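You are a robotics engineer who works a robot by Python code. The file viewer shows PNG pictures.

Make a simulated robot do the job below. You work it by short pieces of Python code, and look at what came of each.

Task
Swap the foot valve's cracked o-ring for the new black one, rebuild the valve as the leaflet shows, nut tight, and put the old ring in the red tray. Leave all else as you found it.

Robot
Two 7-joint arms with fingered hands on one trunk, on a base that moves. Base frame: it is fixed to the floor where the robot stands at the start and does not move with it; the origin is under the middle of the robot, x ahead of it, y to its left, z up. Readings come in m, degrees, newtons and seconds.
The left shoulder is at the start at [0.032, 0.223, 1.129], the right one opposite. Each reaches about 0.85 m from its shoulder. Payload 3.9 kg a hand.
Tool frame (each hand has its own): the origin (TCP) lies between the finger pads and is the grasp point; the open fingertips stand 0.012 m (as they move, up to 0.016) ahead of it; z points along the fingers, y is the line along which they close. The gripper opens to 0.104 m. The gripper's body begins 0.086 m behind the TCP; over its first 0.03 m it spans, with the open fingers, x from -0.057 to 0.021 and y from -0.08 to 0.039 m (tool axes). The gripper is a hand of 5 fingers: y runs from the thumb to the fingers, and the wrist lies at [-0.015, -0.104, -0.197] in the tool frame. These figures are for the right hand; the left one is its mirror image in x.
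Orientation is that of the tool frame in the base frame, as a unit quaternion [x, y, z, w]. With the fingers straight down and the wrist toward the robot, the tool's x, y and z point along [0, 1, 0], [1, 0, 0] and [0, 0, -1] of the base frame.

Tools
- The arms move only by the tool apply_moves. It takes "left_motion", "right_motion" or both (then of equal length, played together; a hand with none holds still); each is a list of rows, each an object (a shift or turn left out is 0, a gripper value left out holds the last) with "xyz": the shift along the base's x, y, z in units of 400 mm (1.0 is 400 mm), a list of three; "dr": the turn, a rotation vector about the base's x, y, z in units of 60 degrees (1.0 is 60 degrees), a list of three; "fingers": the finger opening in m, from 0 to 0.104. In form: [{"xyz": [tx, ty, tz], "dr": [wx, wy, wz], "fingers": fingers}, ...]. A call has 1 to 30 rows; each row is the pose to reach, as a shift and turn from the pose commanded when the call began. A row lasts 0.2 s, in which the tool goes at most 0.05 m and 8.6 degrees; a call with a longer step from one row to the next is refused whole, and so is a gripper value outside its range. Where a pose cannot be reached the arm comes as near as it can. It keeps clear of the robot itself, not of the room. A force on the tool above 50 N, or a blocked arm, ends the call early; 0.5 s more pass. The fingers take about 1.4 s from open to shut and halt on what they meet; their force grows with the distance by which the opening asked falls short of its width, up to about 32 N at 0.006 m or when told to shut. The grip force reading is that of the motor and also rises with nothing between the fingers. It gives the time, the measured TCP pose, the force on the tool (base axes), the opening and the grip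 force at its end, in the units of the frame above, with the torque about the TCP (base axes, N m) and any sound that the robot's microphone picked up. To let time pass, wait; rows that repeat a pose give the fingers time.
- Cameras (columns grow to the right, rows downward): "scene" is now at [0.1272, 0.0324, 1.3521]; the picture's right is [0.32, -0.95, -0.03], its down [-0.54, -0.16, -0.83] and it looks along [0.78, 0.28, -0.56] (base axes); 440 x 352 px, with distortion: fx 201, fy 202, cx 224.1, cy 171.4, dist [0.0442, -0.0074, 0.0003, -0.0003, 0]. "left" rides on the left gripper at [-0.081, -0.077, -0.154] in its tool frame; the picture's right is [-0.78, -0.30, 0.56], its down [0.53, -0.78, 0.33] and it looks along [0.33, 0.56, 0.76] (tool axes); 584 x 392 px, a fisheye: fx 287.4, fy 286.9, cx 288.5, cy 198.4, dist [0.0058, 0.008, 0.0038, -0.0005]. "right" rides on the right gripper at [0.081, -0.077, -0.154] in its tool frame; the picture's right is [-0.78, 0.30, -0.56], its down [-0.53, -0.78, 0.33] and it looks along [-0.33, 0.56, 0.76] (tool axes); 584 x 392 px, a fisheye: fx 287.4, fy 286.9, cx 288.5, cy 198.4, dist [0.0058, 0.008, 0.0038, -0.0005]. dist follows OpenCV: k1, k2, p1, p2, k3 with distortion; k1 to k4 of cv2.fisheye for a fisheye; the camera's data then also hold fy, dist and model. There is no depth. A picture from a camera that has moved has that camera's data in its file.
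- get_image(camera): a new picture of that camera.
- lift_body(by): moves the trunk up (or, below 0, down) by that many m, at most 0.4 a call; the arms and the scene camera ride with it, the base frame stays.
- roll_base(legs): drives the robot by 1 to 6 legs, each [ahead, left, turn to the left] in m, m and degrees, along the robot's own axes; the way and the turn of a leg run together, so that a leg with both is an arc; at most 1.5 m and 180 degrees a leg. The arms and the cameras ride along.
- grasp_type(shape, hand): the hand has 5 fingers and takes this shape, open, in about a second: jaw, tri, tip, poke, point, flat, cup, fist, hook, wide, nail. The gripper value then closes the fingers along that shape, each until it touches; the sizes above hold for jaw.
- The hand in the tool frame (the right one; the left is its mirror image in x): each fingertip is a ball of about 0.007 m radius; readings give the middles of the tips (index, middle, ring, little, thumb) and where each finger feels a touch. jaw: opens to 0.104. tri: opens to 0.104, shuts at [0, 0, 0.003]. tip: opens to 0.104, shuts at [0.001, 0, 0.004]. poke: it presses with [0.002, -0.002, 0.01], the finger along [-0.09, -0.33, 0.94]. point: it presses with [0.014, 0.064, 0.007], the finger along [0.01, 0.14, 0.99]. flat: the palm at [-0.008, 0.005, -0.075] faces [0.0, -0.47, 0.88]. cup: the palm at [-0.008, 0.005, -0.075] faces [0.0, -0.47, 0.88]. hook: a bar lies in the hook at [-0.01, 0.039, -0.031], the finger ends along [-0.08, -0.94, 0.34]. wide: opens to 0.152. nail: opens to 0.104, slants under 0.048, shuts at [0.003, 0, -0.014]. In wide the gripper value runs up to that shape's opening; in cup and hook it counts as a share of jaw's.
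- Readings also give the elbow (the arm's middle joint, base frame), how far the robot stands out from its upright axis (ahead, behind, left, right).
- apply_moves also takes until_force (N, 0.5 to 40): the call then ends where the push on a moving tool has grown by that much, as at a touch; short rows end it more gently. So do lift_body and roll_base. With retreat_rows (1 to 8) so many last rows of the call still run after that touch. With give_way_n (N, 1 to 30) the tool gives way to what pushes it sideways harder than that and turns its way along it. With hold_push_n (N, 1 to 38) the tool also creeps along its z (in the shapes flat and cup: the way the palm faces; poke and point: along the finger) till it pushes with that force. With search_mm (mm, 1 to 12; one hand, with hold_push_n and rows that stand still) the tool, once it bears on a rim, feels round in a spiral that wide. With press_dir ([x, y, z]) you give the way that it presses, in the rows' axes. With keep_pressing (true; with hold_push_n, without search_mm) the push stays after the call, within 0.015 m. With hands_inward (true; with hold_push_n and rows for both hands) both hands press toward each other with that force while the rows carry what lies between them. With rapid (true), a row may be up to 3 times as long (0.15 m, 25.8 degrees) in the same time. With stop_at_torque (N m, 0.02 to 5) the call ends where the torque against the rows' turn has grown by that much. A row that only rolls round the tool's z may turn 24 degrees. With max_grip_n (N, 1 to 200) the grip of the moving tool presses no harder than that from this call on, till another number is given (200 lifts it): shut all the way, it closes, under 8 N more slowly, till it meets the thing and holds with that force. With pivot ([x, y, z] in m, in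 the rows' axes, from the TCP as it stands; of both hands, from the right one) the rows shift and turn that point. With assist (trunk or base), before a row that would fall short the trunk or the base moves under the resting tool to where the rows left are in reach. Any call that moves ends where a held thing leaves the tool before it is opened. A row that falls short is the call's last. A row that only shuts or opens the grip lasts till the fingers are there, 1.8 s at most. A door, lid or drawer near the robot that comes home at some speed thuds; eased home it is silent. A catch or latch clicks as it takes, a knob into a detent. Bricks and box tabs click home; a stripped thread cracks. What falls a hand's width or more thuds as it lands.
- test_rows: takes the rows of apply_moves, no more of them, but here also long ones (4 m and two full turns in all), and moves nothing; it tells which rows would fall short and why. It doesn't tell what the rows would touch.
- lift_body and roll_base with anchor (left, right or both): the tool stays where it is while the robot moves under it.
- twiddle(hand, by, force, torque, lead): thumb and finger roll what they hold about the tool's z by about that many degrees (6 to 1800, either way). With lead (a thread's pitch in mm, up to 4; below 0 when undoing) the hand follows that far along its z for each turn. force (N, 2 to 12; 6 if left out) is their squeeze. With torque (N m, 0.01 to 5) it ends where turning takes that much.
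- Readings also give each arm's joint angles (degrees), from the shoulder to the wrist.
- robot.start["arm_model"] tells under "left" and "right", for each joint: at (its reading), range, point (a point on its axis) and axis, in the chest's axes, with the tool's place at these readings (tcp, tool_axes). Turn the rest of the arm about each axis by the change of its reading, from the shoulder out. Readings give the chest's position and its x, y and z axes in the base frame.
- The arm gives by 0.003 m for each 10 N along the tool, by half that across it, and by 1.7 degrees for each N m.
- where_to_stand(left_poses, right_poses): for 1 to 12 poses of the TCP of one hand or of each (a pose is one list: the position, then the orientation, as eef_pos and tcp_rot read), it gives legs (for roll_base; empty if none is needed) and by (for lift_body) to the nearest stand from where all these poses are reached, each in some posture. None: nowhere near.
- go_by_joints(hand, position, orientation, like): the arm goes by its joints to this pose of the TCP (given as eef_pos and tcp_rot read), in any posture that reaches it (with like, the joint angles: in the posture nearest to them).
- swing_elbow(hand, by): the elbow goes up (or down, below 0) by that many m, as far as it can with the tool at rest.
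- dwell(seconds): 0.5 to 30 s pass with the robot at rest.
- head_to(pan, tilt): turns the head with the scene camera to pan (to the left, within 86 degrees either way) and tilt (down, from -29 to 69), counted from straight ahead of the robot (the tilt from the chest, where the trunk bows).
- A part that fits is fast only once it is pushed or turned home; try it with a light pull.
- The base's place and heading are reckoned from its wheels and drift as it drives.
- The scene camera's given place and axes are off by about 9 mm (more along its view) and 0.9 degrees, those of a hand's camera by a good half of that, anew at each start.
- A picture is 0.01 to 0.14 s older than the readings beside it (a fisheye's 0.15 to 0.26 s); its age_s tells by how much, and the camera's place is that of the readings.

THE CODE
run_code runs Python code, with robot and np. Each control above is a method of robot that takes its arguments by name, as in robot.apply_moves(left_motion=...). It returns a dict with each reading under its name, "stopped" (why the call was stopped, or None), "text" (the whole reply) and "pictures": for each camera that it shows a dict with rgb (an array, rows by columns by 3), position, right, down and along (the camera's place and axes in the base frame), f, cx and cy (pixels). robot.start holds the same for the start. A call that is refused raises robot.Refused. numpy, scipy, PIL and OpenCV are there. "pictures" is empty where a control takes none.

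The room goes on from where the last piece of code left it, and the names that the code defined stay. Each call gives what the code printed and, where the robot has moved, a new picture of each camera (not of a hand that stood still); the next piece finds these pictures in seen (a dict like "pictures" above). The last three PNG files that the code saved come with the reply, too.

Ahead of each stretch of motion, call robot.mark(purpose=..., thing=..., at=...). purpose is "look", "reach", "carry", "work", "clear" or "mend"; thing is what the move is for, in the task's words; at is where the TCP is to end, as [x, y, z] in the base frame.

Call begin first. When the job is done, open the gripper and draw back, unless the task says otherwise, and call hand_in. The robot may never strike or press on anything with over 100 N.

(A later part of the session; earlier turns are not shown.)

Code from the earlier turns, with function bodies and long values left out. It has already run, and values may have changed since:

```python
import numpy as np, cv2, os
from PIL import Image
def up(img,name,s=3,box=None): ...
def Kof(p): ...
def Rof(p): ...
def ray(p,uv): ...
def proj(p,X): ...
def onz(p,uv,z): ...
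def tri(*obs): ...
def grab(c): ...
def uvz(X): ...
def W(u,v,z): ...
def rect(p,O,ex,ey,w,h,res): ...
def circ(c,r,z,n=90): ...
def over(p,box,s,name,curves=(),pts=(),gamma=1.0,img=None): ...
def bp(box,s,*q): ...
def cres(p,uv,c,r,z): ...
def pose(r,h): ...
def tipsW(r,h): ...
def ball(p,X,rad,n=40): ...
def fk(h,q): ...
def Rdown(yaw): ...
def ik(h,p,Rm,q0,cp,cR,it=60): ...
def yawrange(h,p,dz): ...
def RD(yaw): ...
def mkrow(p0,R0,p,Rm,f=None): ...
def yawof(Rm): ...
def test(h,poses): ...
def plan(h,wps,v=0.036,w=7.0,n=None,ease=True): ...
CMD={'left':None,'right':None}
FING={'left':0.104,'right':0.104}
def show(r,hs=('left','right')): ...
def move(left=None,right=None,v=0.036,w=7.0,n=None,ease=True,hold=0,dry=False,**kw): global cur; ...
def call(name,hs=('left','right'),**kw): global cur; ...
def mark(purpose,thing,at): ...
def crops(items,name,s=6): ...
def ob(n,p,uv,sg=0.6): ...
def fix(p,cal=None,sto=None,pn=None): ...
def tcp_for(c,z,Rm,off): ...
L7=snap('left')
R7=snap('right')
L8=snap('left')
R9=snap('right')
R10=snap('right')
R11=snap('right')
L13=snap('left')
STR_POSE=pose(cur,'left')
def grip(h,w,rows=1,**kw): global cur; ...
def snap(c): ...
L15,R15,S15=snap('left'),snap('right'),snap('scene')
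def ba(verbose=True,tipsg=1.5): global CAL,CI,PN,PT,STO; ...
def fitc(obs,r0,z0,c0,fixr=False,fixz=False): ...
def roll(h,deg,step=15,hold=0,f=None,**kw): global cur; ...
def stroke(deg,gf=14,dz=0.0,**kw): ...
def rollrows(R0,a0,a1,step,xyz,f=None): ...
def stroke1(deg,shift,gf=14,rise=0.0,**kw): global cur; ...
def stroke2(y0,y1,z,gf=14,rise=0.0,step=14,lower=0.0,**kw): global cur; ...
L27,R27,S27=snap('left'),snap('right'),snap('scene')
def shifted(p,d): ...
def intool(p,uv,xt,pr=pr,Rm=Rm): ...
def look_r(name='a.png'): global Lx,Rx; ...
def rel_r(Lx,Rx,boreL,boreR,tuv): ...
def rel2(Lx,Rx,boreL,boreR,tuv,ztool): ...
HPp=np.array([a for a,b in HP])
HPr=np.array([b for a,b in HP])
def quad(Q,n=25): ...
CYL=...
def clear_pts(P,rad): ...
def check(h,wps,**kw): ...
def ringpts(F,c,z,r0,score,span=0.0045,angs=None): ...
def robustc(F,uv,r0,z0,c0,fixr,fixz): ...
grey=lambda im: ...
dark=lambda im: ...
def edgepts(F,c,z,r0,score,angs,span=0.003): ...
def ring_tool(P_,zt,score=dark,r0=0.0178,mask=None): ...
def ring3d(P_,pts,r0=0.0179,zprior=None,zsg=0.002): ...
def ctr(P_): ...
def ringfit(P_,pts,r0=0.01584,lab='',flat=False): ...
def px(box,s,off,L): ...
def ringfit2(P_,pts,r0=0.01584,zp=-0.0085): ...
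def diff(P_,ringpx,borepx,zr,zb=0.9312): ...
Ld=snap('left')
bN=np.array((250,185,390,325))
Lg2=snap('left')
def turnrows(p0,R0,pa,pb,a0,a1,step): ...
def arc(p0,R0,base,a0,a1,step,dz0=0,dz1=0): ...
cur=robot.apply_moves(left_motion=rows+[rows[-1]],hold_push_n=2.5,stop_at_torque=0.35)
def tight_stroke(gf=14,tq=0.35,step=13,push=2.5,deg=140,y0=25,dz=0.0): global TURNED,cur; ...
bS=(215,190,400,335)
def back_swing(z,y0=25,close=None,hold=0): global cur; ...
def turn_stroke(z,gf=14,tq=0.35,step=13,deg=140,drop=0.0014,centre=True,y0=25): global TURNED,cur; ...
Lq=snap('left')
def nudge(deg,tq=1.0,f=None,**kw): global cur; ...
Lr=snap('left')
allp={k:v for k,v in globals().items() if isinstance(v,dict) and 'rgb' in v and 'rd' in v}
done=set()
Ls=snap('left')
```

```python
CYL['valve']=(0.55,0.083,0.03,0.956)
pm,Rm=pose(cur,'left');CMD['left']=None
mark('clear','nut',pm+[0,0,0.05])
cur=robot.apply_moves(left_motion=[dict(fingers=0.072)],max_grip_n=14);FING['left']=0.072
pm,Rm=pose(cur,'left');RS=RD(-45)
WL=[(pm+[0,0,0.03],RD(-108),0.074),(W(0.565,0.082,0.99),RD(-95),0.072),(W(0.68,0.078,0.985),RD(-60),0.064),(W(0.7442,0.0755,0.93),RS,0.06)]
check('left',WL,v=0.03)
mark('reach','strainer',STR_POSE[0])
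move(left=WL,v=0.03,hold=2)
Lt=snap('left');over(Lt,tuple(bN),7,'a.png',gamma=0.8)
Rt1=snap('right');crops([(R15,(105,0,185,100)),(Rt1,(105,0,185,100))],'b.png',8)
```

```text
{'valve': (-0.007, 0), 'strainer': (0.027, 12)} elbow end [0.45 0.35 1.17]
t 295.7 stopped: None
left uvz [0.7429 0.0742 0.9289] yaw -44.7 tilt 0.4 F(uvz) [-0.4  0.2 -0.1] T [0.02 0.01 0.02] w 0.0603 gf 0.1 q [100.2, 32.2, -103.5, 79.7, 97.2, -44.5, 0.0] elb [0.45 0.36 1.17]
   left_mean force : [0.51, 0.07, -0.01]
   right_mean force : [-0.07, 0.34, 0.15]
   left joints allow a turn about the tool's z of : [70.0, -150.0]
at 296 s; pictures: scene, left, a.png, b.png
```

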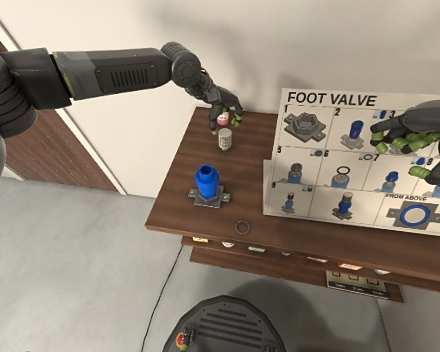

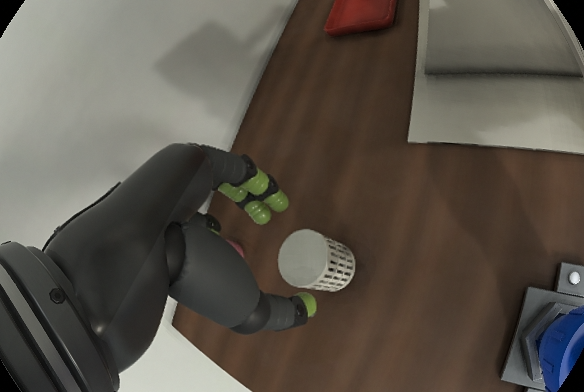

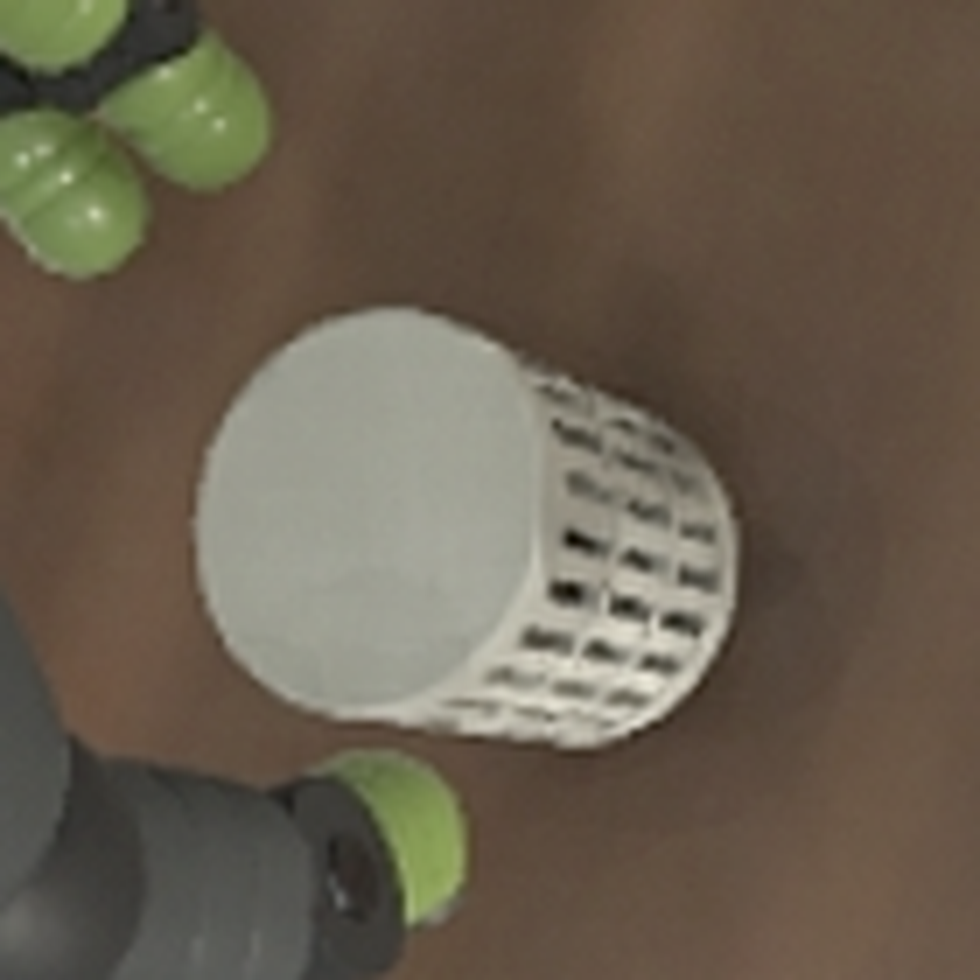

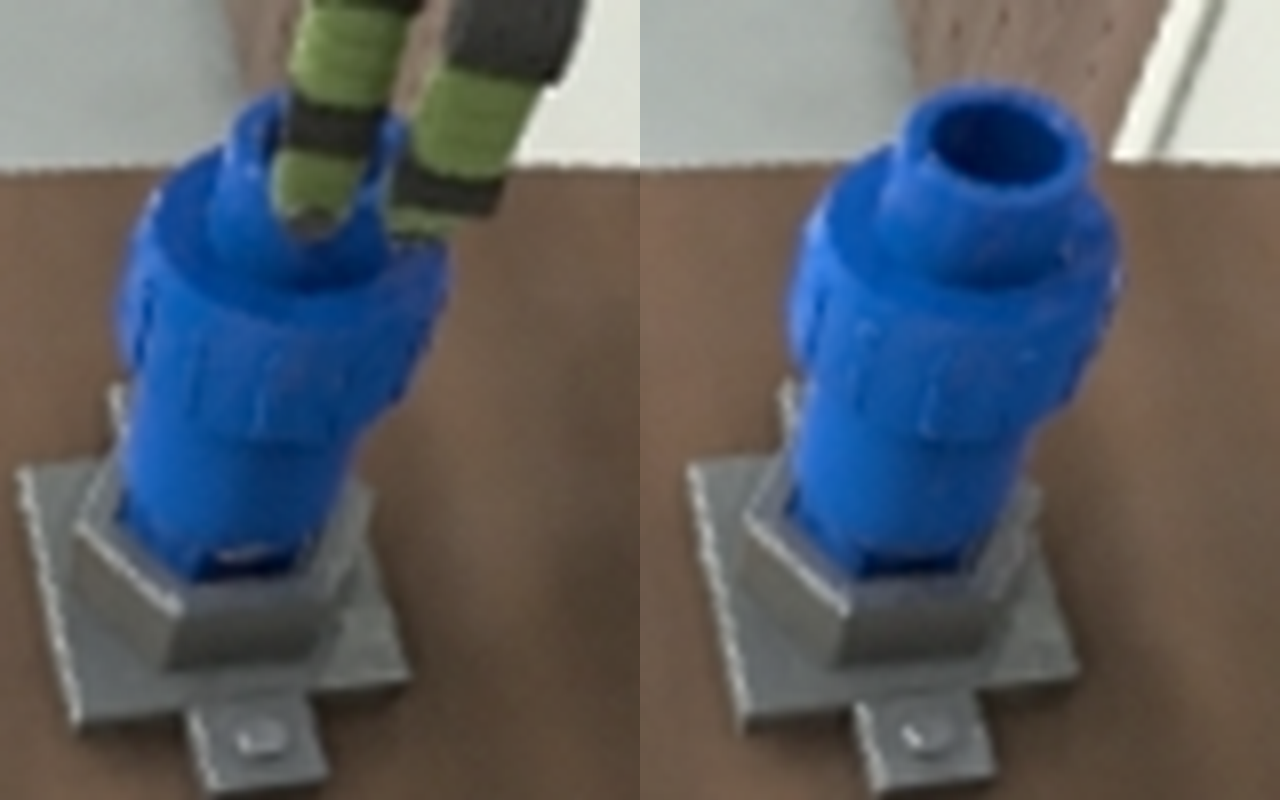

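```python
crops([(Lg2,(165,75,265,165)),(L27,(165,75,265,165))],'a.png',8)
Sx=snap('scene')
ims=[over(Rt1,(135,120,285,300),5,None),over(Ld,(270,0,420,110),5,None)]
H=max(i.shape[0] for i in ims);Image.fromarray(np.hstack([np.pad(i,((0,H-i.shape[0]),(0,0),(0,0))) for i in ims])).save('b.png')
crops([(R9,(105,0,185,100)),(R10,(105,0,185,100)),(R11,(105,0,185,100))],'c.png',6)
```

```text
at 296 s; pictures: a.png, b.png, c.png
```

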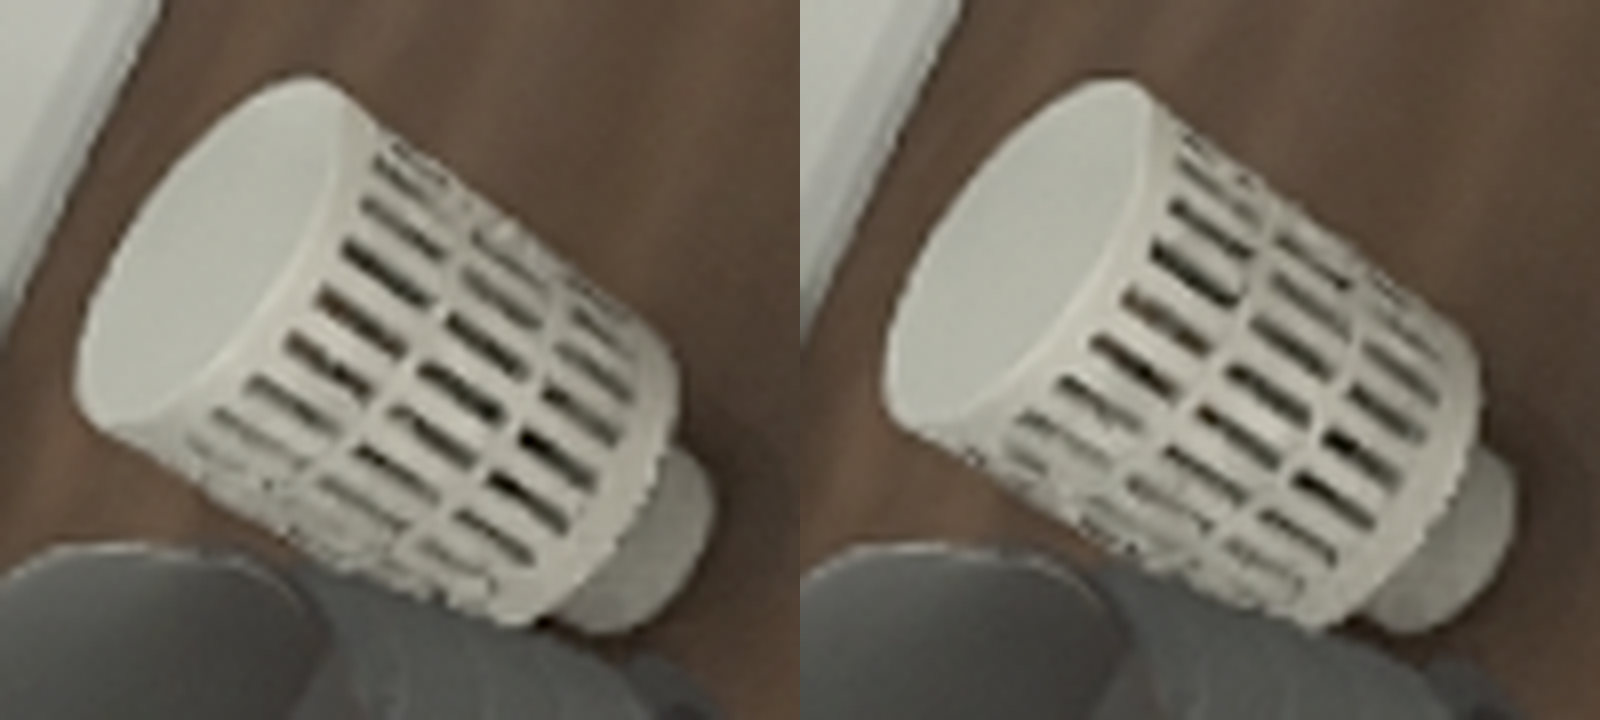

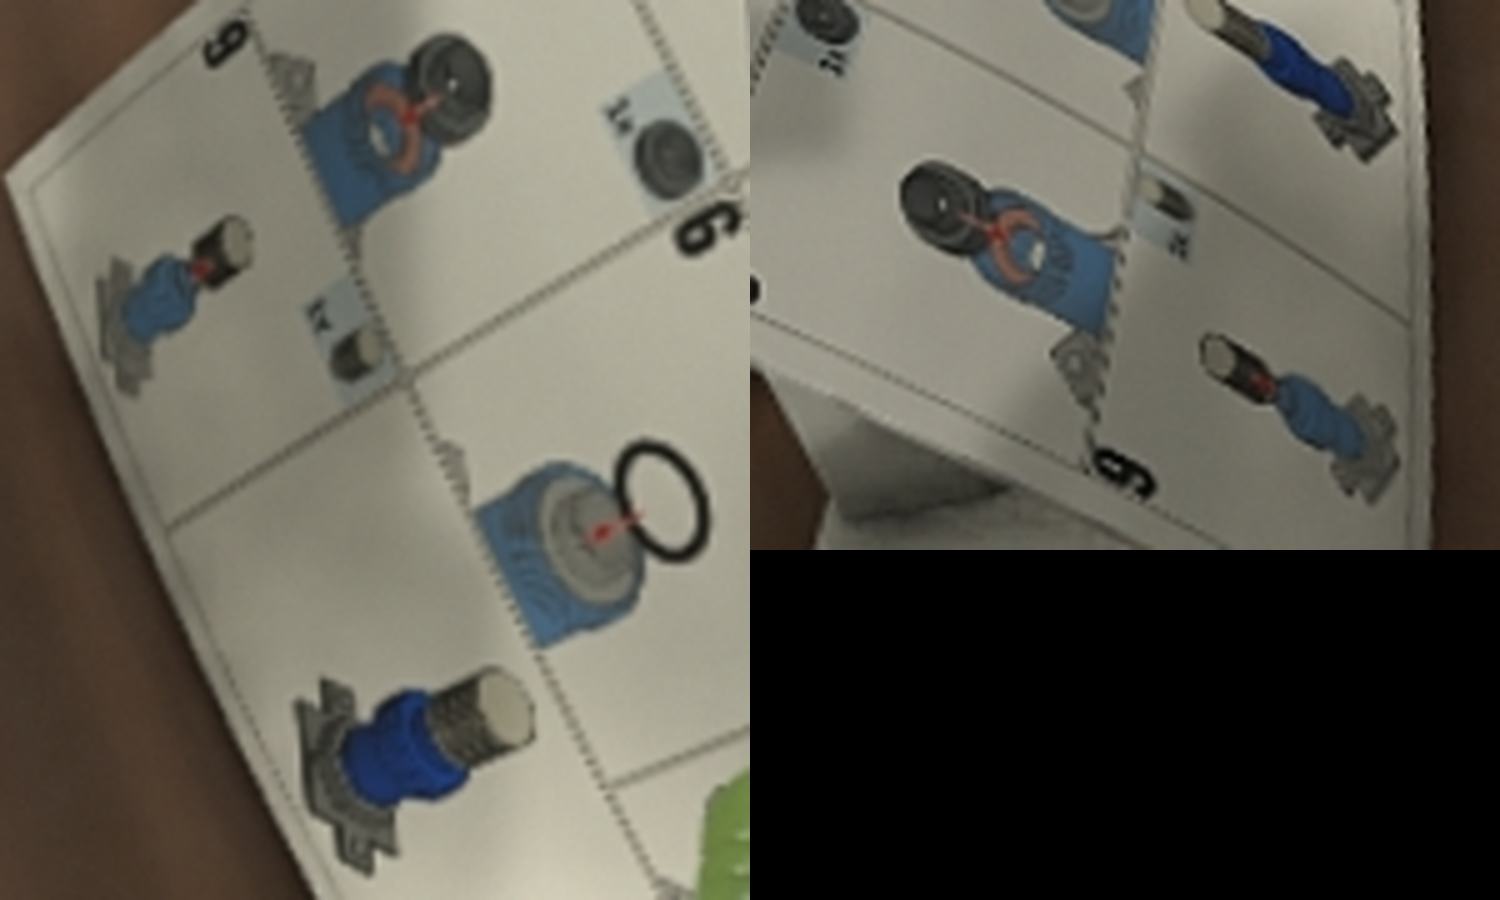

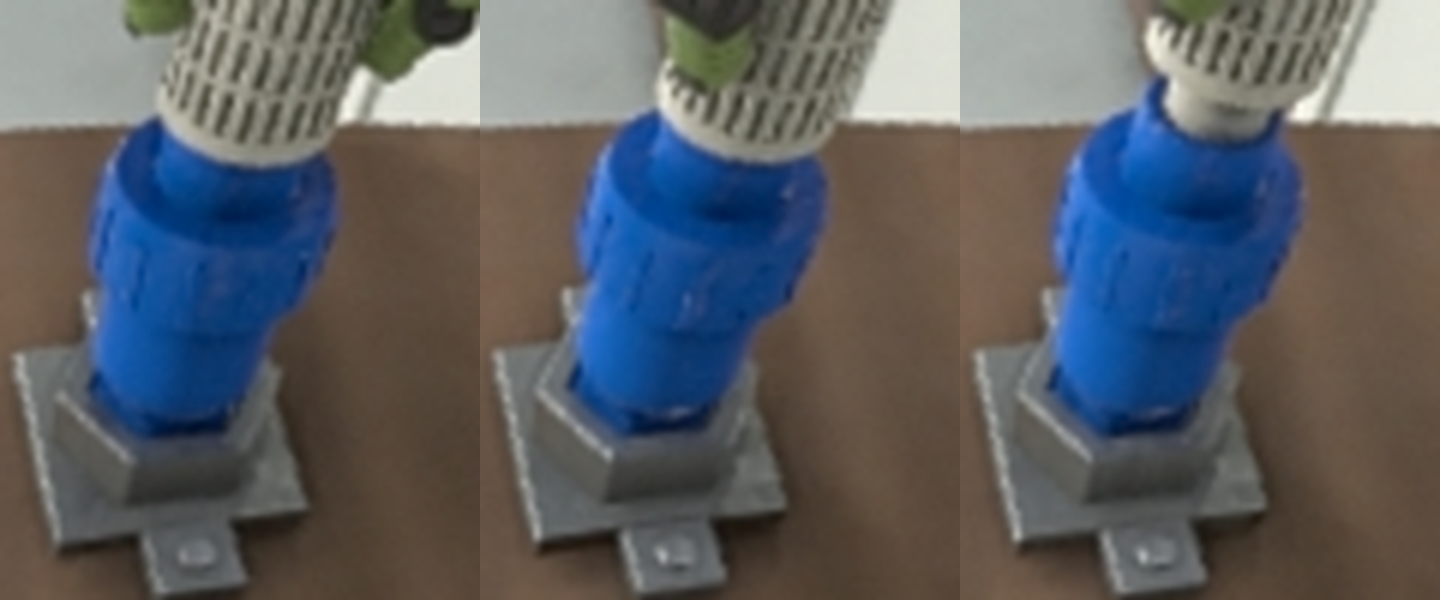

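```python
pm,Rm=pose(Lt['rd'],'left');F=fix(Lt)
stp=px(bN,7,(0,0),[(390,308),(320,322),(250,378),(207,460),(196,540),(215,625),(265,688),(340,708),(420,688),(490,630),(530,550),(535,450),(510,365),(455,322)])
for z in (0.905,0.908):
    x=fitc([(F,stp)],0.021,z,pm,False,True);print('   ',(Rm.T@(np.r_[x[:2],z]-pm)).round(4))
TS=W(0.7440,0.0757,0.8875)
move(left=[(TS,RS,0.056)],v=0.014,hold=1)
Lu=snap('left');crops([(L13,(215,180,365,330)),(Lu,(215,180,365,330))],'a.png',5)
```

```text
circle uv [0.7427 0.0751] r 0.0209 z 0.9050 rms 0.0003
    [ 0.0004 -0.0006  0.0239]
circle uv [0.7407 0.075 ] r 0.0205 z 0.9080 rms 0.0003
    [-0.0011 -0.0019  0.0209]
t 296.8 stopped: None
left uvz [0.7436 0.0752 0.8875] yaw -44.9 tilt 0.3 F(uvz) [ 0.2  0.2 -0.1] T [ 0.03 -0.01  0.  ] w 0.0559 gf 0.1 q [95.7, 32.0, -104.1, 78.9, 94.2, -40.7, -0.2] elb [0.45 0.35 1.15]
   left joints allow a turn about the tool's z of : [60.0, -150.0]
at 297 s; pictures: scene, left, a.png
```

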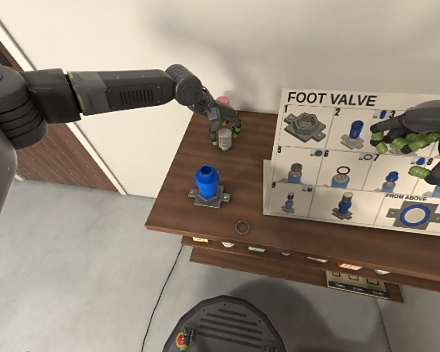

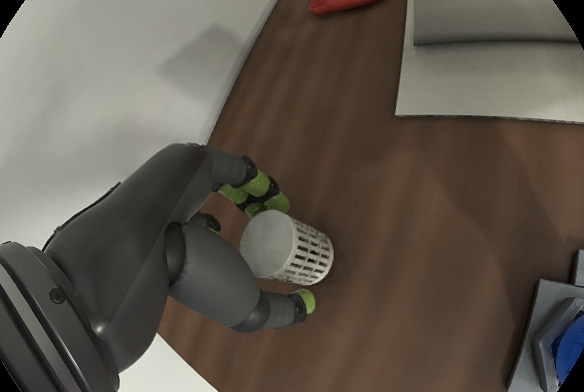

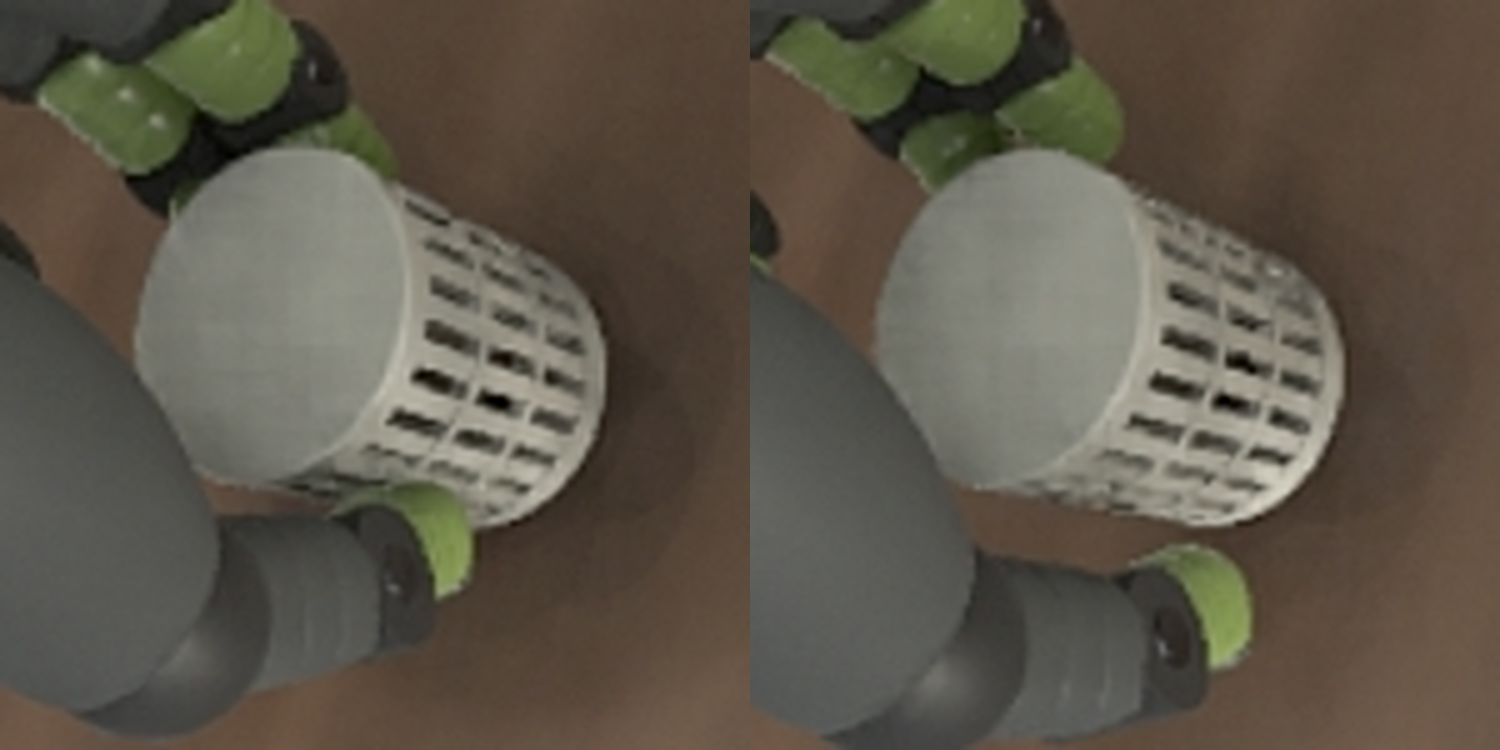

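```python
grip('left',0.028,1,max_grip_n=14)
CYL.pop('strainer',None)
p0,R0=CMD['left'];RV=RD(-25)
WL=[(p0+[0,0,0.02],RS),(W(0.70,0.077,0.985),RD(-40)),(W(0.61,0.080,1.025),RD(-30)),(W(0.5508,0.083,1.012),RV)]
check('left',WL,v=0.03)
mark('carry','strainer',W(0.5508,0.083,0.9874))
move(left=WL,v=0.03,hold=2)
Lv=snap('left');bT=(215,180,395,330);crops([(L8,bT),(Lv,bT)],'a.png',4)
Rv=snap('right');crops([(R11,(105,0,185,70)),(Rv,(105,0,185,70))],'b.png',9)
```

```text
t 298.1 stopped: None
left uvz [0.7435 0.0753 0.8877] yaw -44.9 tilt 0.4 F(uvz) [0.5 0.5 0.2] T [ 0.    0.   -0.01] w 0.0352 gf 13.6 q [95.7, 32.0, -104.1, 78.9, 94.2, -40.7, -0.1] elb [0.45 0.35 1.15]
   left_mean force : [-0.21, -0.04, -0.04]
   left_touch : [[-0.0082, 0.0195, 0.0043], [0.0055, 0.0191, 0.0035], None, None, [-0.0005, -0.0214, 0.0034]]
   right_mean force : [0.1, 0.02, 0.0]
   left joints allow a turn about the tool's z of : [60.0, -150.0]
{} elbow end [0.37 0.43 1.25]
t 301.2 stopped: None
left uvz [0.551  0.0825 1.013 ] yaw -24.8 tilt 0.2 F(uvz) [0.  0.1 0.3] T [-0.03  0.   -0.03] w 0.0346 gf 13.6 q [122.0, 48.6, -107.2, 130.1, 74.9, -61.0, 62.0] elb [0.37 0.43 1.25]
   left_mean force : [-0.14, 0.17, -0.52]
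   left_touch : [[-0.0082, 0.0212, 0.0044], [0.0073, 0.0197, 0.0029], None, None, [-0.002, -0.0194, 0.003]]
   right_mean force : [-0.16, -0.16, -0.22]
   left joints allow a turn about the tool's z of : [220.0, -150.0]
at 301 s; pictures: scene, left, a.png, b.png
```

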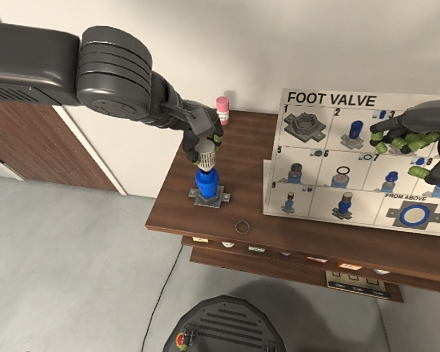

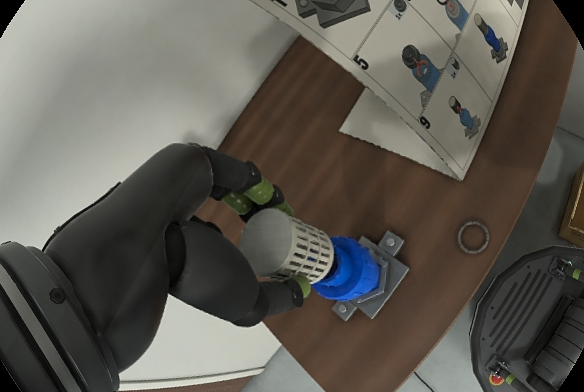

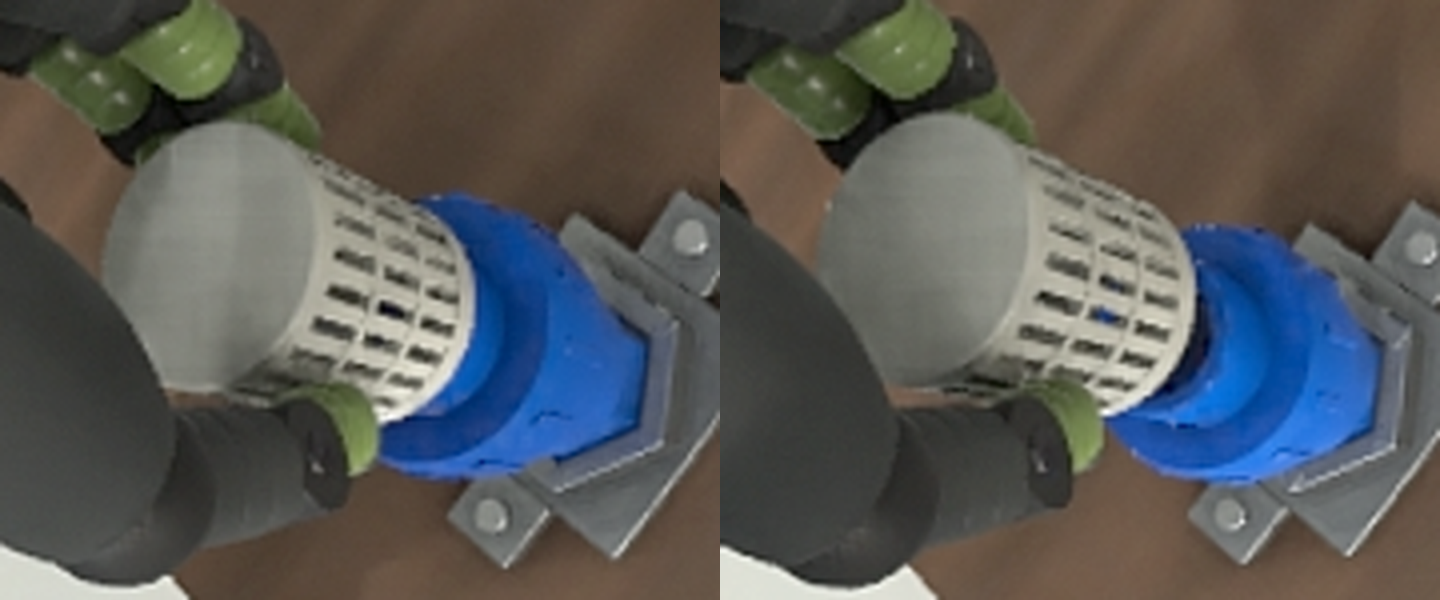

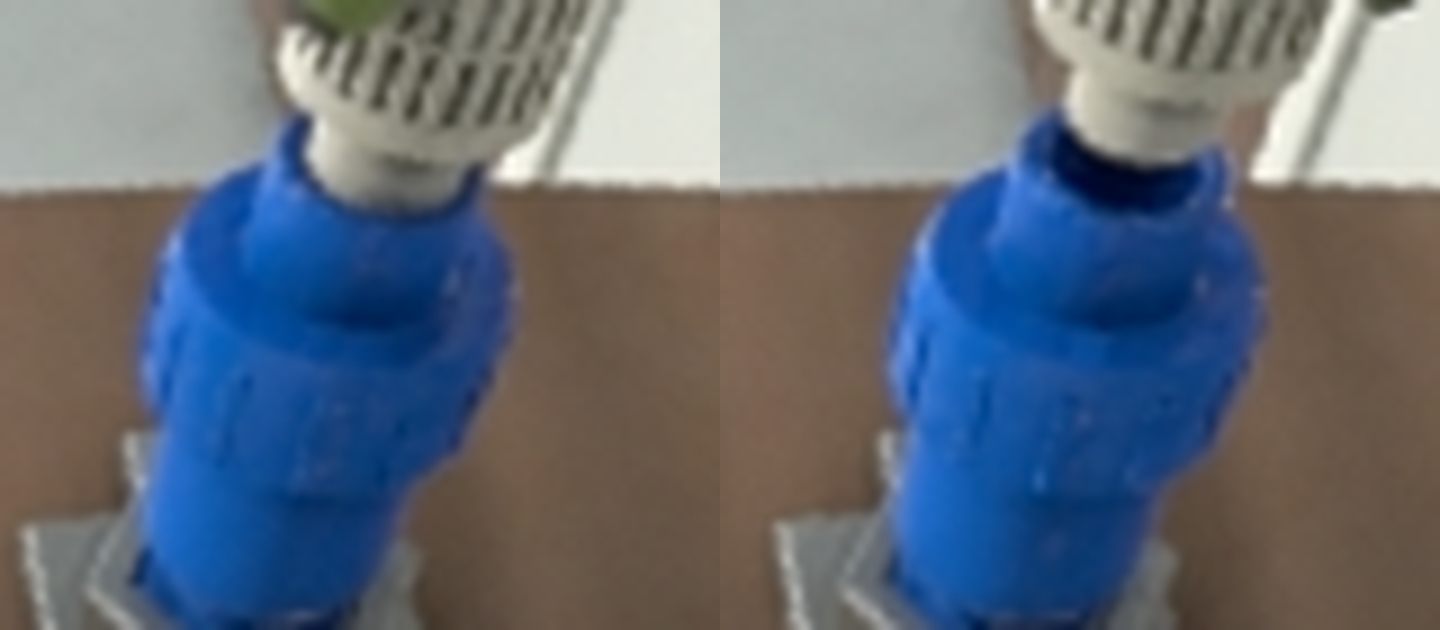

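```python
pm,Rm=pose(Lv['rd'],'left');F=fix(Lv);bU=np.array((235,195,395,315))
cs=pm+Rm@[-0.0003,0.0,0]
over(F,tuple(bU),8,'a.png',gamma=0.7)
Sv=snap('scene');up(Sv['rgb'],'b.png',10,(175,130,245,215))
```

```text
at 301 s; pictures: a.png, b.png
```

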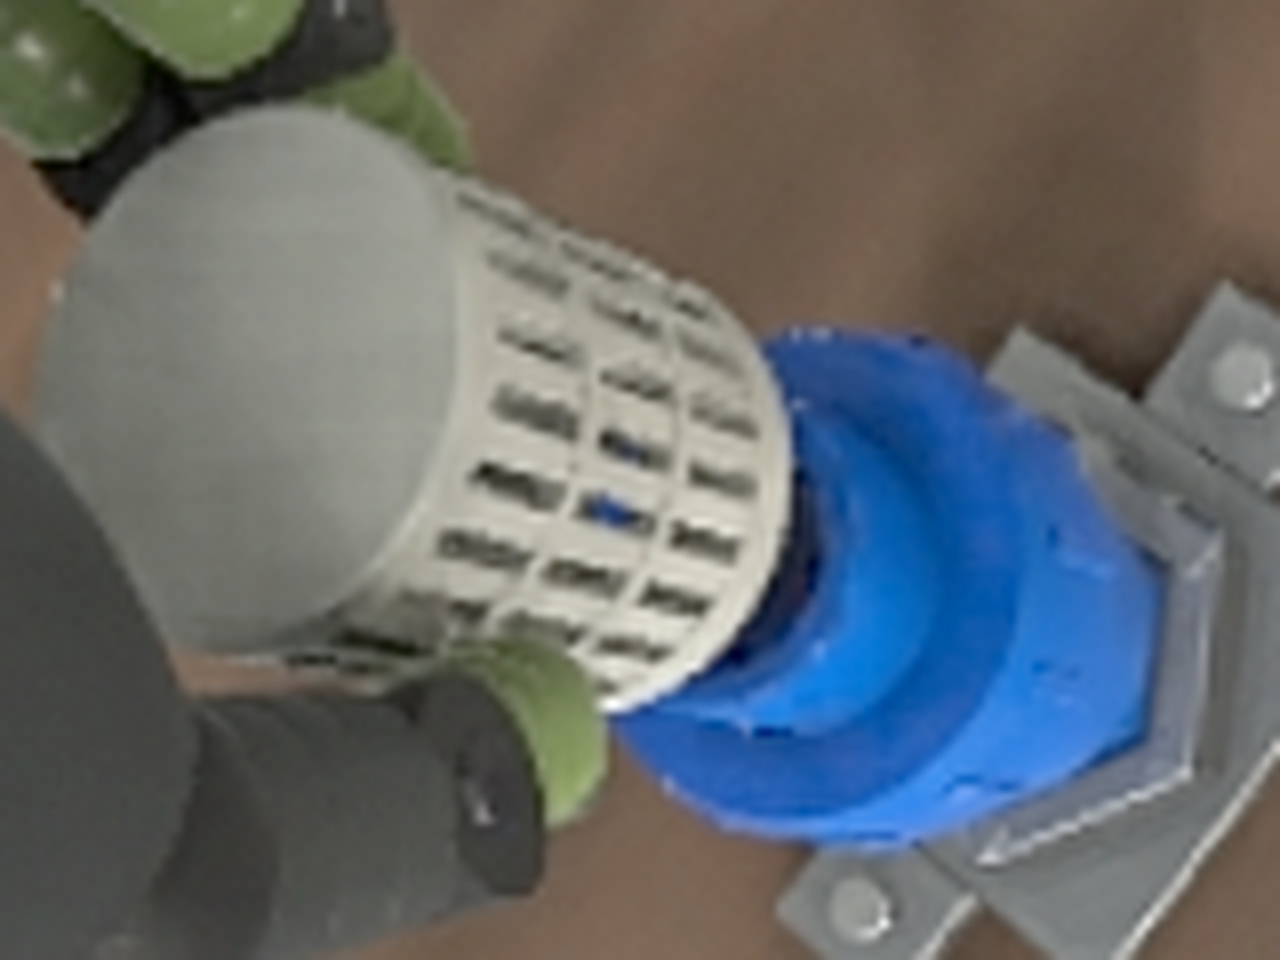

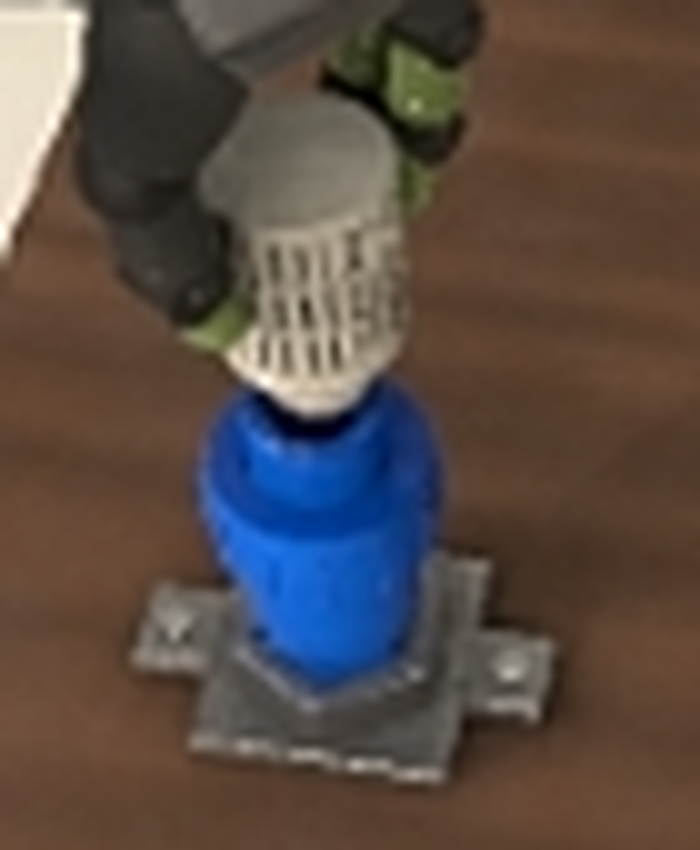

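```python
stt=px(bU,8,(0,0),[(290,102),(210,120),(130,178),(75,265),(42,380),(235,650),(310,625),(390,540),(445,430),(460,310),(440,190),(380,130)])
stb=px(bU,8,(0,0),[(722,300),(765,365),(790,445),(788,520),(765,595),(725,652),(675,692),(615,712)])
nt=px(bU,8,(0,0),[(800,330),(870,335),(950,385),(1005,470),(1020,570),(1000,670),(945,755),(865,808),(780,818),(705,800),(650,765),(618,725)])
res={}
for nm,q,r,z in(('str top',stt,0.0209,pm[2]+0.0175),('str bottom',stb,0.0209,pm[2]-0.0305),('nut top',nt,0.0281,0.9345)):
    x=fitc([(F,q)],r,z,pm,True,True);res[nm]=x[:2];print('   ',nm,(Rm.T@(np.r_[x[:2],z]-pm)).round(4))
    x=fitc([(F,q)],r,z,pm,True,False)
d=uvz(np.r_[res['nut top']-res['str bottom'],0]);print(d)
print('cam dir',uvz(F['position']-pm))
```

```text
circle uv [0.5522 0.0806] r 0.0209 z 1.0305 rms 0.0004
    str top [-0.0013  0.0019 -0.0175]
circle uv [0.5512 0.0803] r 0.0209 z 1.0318 rms 0.0004
circle uv [0.549  0.0798] r 0.0209 z 0.9825 rms 0.0003
    str bottom [-0.0033 -0.0006  0.0305]
circle uv [0.5469 0.0791] r 0.0209 z 0.9871 rms 0.0002
circle uv [0.5509 0.0822] r 0.0281 z 0.9345 rms 0.0005
    nut top [-0.0004  0.0003  0.0785]
circle uv [0.5535 0.0834] r 0.0281 z 0.9271 rms 0.0003
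[0.0019 0.0023 0.    ]
cam dir [-0.1074 -0.0433  0.1496]
at 301 s; pictures: none, as the robot has not moved
```

```python
p0,R0=CMD['left']
T=p0+W(-0.0004,0.0013,0)
move(left=[(np.r_[T[:2],1.008],RV),(np.r_[T[:2],0.983],RV)],v=0.003,ease=False,until_force=3.0)
Lw=snap('left');crops([(L7,bT),(Lw,bT)],'a.png',4)
Rw=snap('right');crops([(R7,(105,0,185,70)),(Rw,(105,0,185,70))],'b.png',9)
```

```text
t 304.0 stopped: stopped in row 10 (left hand): the force on the tool changed by as much as was asked; the commanded pose now lies on the row's line, as far along as the tool got
left uvz [0.5514 0.0843 0.9859] yaw -24.9 tilt 0.2 F(uvz) [ 0.9  0.2 -0.4] T [-0.02 -0.03  0.01] w 0.0341 gf 14.5 q [118.2, 48.9, -108.8, 131.2, 68.8, -59.8, 64.2] elb [0.37 0.43 1.24]
   left_touch : [[-0.0081, 0.0202, 0.0041], [0.0069, 0.0189, 0.0026], None, None, [-0.0001, -0.0206, 0.0032]]
   left joints allow a turn about the tool's z of : [220.0, -150.0]
   heard : snap
   stopped in row 10 (left hand) : the force on the tool changed by as much as was asked; the commanded pose now lies on the row's line, as far along as the tool got
at 304 s; pictures: scene, left, a.png, b.png
```

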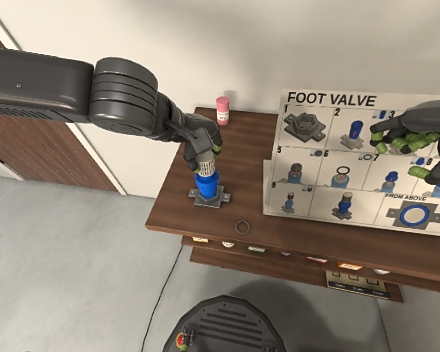

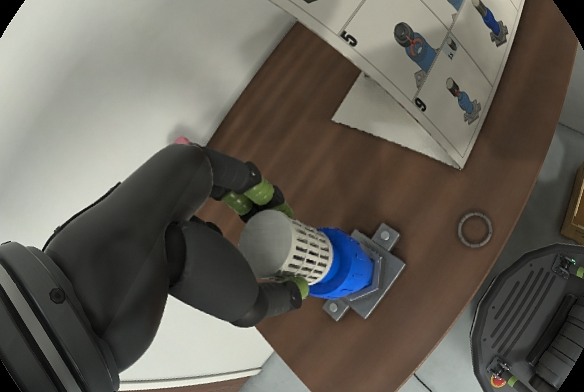

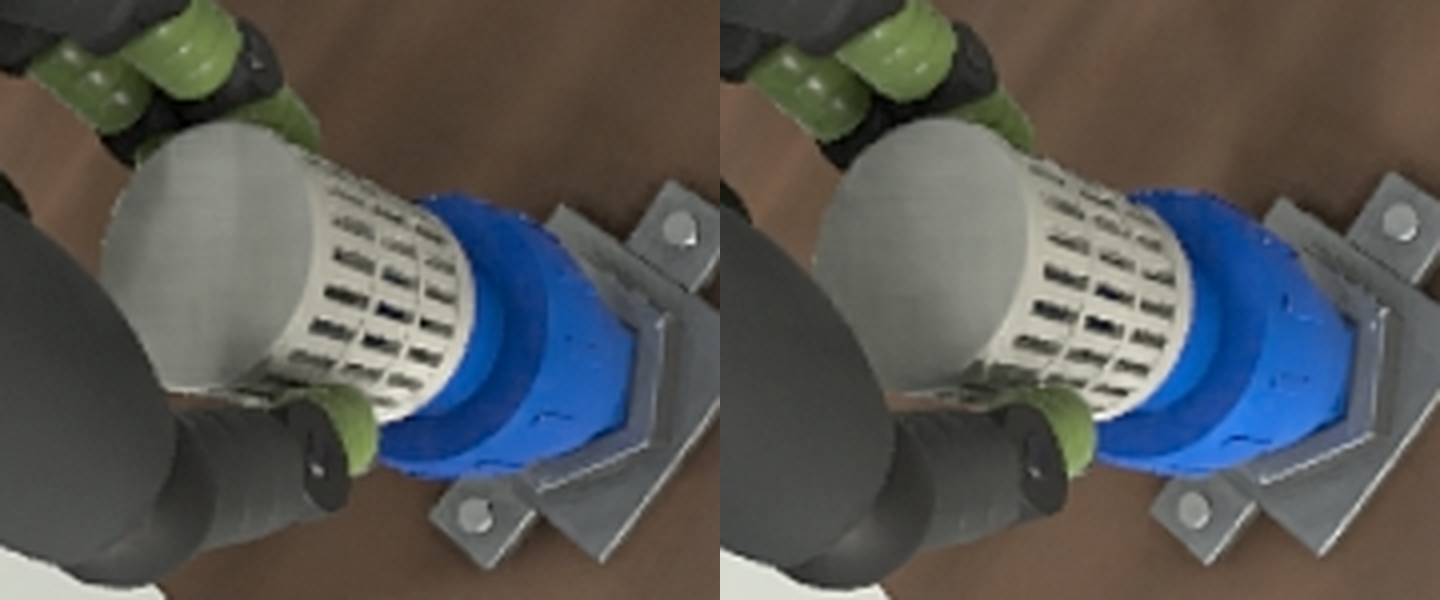

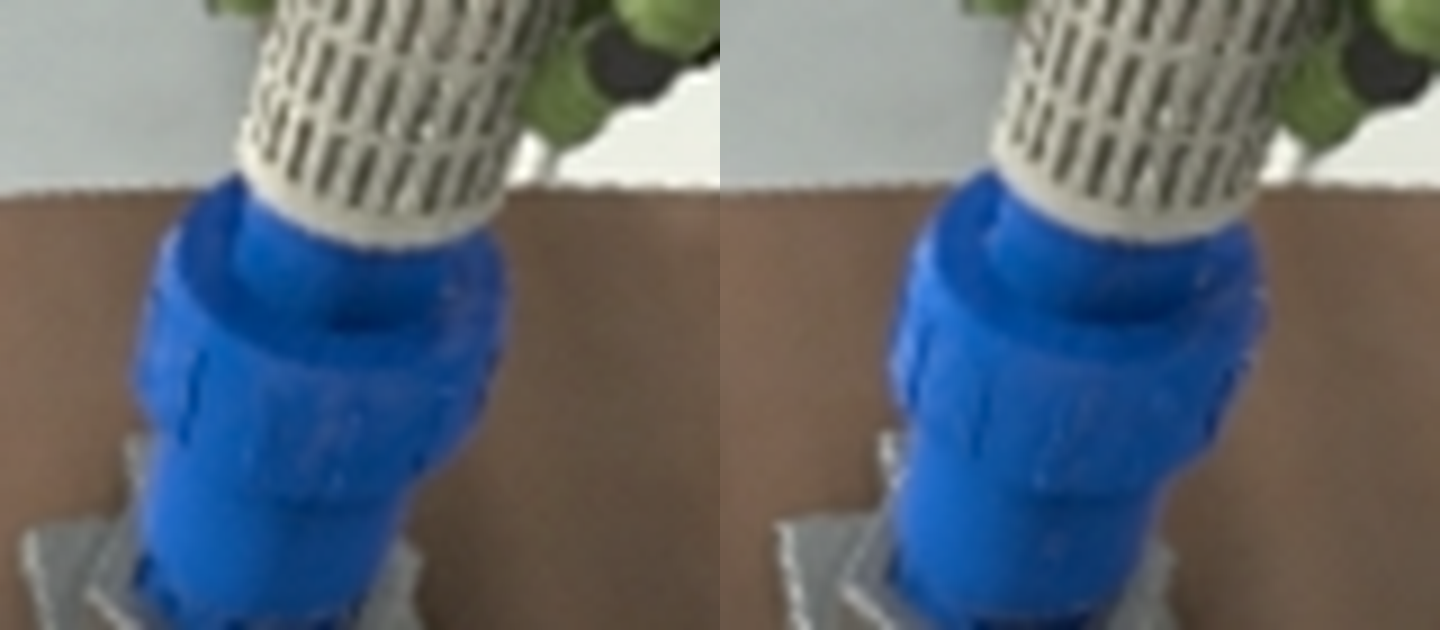

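```python
mark('work','strainer',pose(cur,'left')[0])
cur=robot.apply_moves(left_motion=[dict(xyz=[0,0,z/0.4]) for z in (0.0015,0.003,0.004,0.004,0.004)]);CMD['left']=None
show(cur,('left',))
Rw2=snap('right');crops([(Rw,(105,0,185,100)),(Rw2,(105,0,185,100))],'b.png',8)
```

```text
t 305.0 stopped: None
left uvz [0.5514 0.084  0.9895] yaw -24.9 tilt 0.1 F(uvz) [ 0.1 -0.  -2.4] T [ 0.03 -0.03  0.  ] w 0.0341 gf 14.6 q [118.5, 48.9, -108.5, 131.2, 69.5, -60.0, 64.0] elb [0.38 0.43 1.24]
   left_mean force : [0.01, 0.0, -1.53]
   left_touch : [[-0.0081, 0.0194, 0.0035], [0.0071, 0.0192, 0.003], None, None, [-0.0004, -0.0211, 0.003]]
   right_mean force : [-0.27, 0.32, -0.21]
   left joints allow a turn about the tool's z of : [220.0, -150.0]
at 305 s; pictures: scene, left, b.png
```

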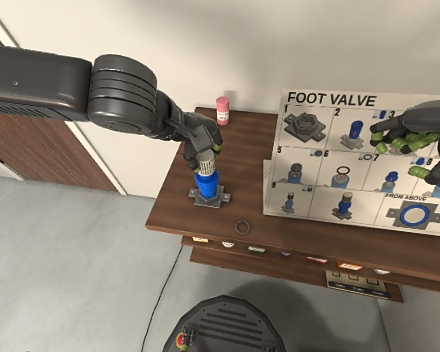

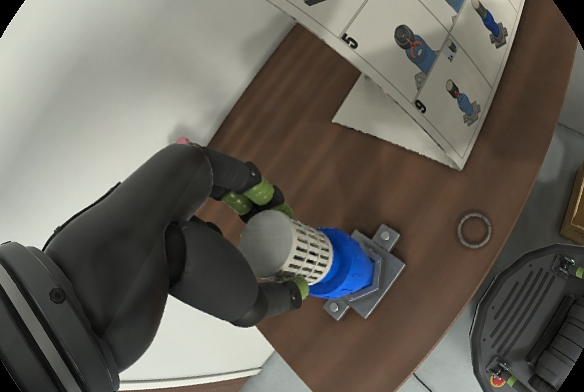

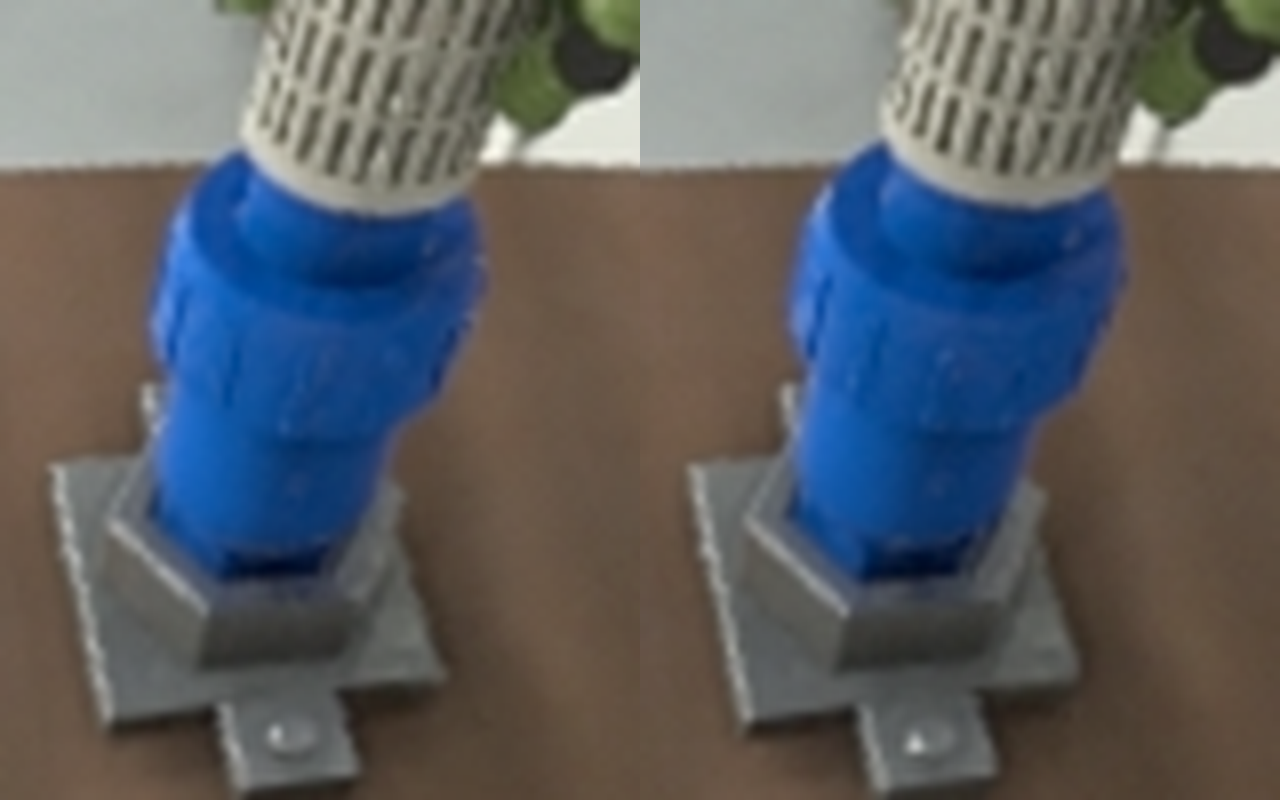

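```python
cur=robot.apply_moves(left_motion=[dict(xyz=[0,0,-0.002*k/0.4]) for k in range(1,6)],until_force=5.5);show(cur,('left',))
pm,Rm=pose(cur,'left')
mark('clear','strainer',pm+[0,0,0.045])
cur=robot.apply_moves(left_motion=[dict(fingers=0.062)]);FING['left']=0.062;CMD['left']=None
show(cur,('left',))
CYL['valve']=(0.55,0.083,0.03,1.005)
print(HPp.round(3),HPr)
```

```text
t 306.6 stopped: stopped in row 5 (left hand): the force on the tool changed by as much as was asked; the commanded pose now lies on the row's line, as far along as the tool got
left uvz [0.5504 0.085  0.9865] yaw -24.9 tilt 0.2 F(uvz) [-0.5 -0.7  0.7] T [-0.02  0.01  0.04] w 0.0342 gf 14.2 q [117.9, 49.0, -108.6, 131.1, 68.8, -59.9, 64.1] elb [0.37 0.43 1.23]
   left_touch : [[-0.008, 0.0199, 0.0037], [0.007, 0.0175, 0.0025], None, None, [-0.0009, -0.021, 0.0034]]
   left joints allow a turn about the tool's z of : [220.0, -150.0]
   stopped in row 5 (left hand) : the force on the tool changed by as much as was asked; the commanded pose now lies on the row's line, as far along as the tool got
t 308.2 stopped: None
left uvz [0.551  0.0845 0.9848] yaw -24.9 tilt 0.3 F(uvz) [-0.1  0.3 -0.1] T [ 0.01 -0.02  0.03] w 0.063 gf 0.0 q [117.8, 49.0, -108.6, 131.3, 68.7, -59.9, 64.2] elb [0.38 0.43 1.23]
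   left_mean force : [0.24, 0.06, 0.46]
   right_mean force : [-0.22, 0.03, -0.09]
   left joints allow a turn about the tool's z of : [220.0, -150.0]
[[ 0.001  0.029 -0.014]
 [ 0.001  0.045 -0.021]
 [ 0.002  0.056 -0.04 ]
 [ 0.003  0.045 -0.065]
 [ 0.001 -0.03  -0.015]
 [ 0.001 -0.047 -0.023]
 [ 0.003 -0.052 -0.055]
 [ 0.003 -0.05  -0.085]
 [-0.012  0.025 -0.038]
 [-0.028  0.022 -0.045]
 [-0.042  0.015 -0.052]
 [-0.044  0.025 -0.085]
 [ 0.008  0.026 -0.09 ]
 [-0.043 -0.03  -0.11 ]
 [-0.02  -0.06  -0.125]
 [-0.015 -0.085 -0.165]
 [-0.015 -0.104 -0.197]
 [ 0.081 -0.077 -0.16 ]
 [ 0.04  -0.095 -0.175]] [0.008 0.009 0.01  0.011 0.009 0.011 0.014 0.022 0.01  0.01  0.01  0.014 0.014 0.016 0.035 0.042 0.055 0.028 0.015]
at 308 s; pictures: scene, left
```

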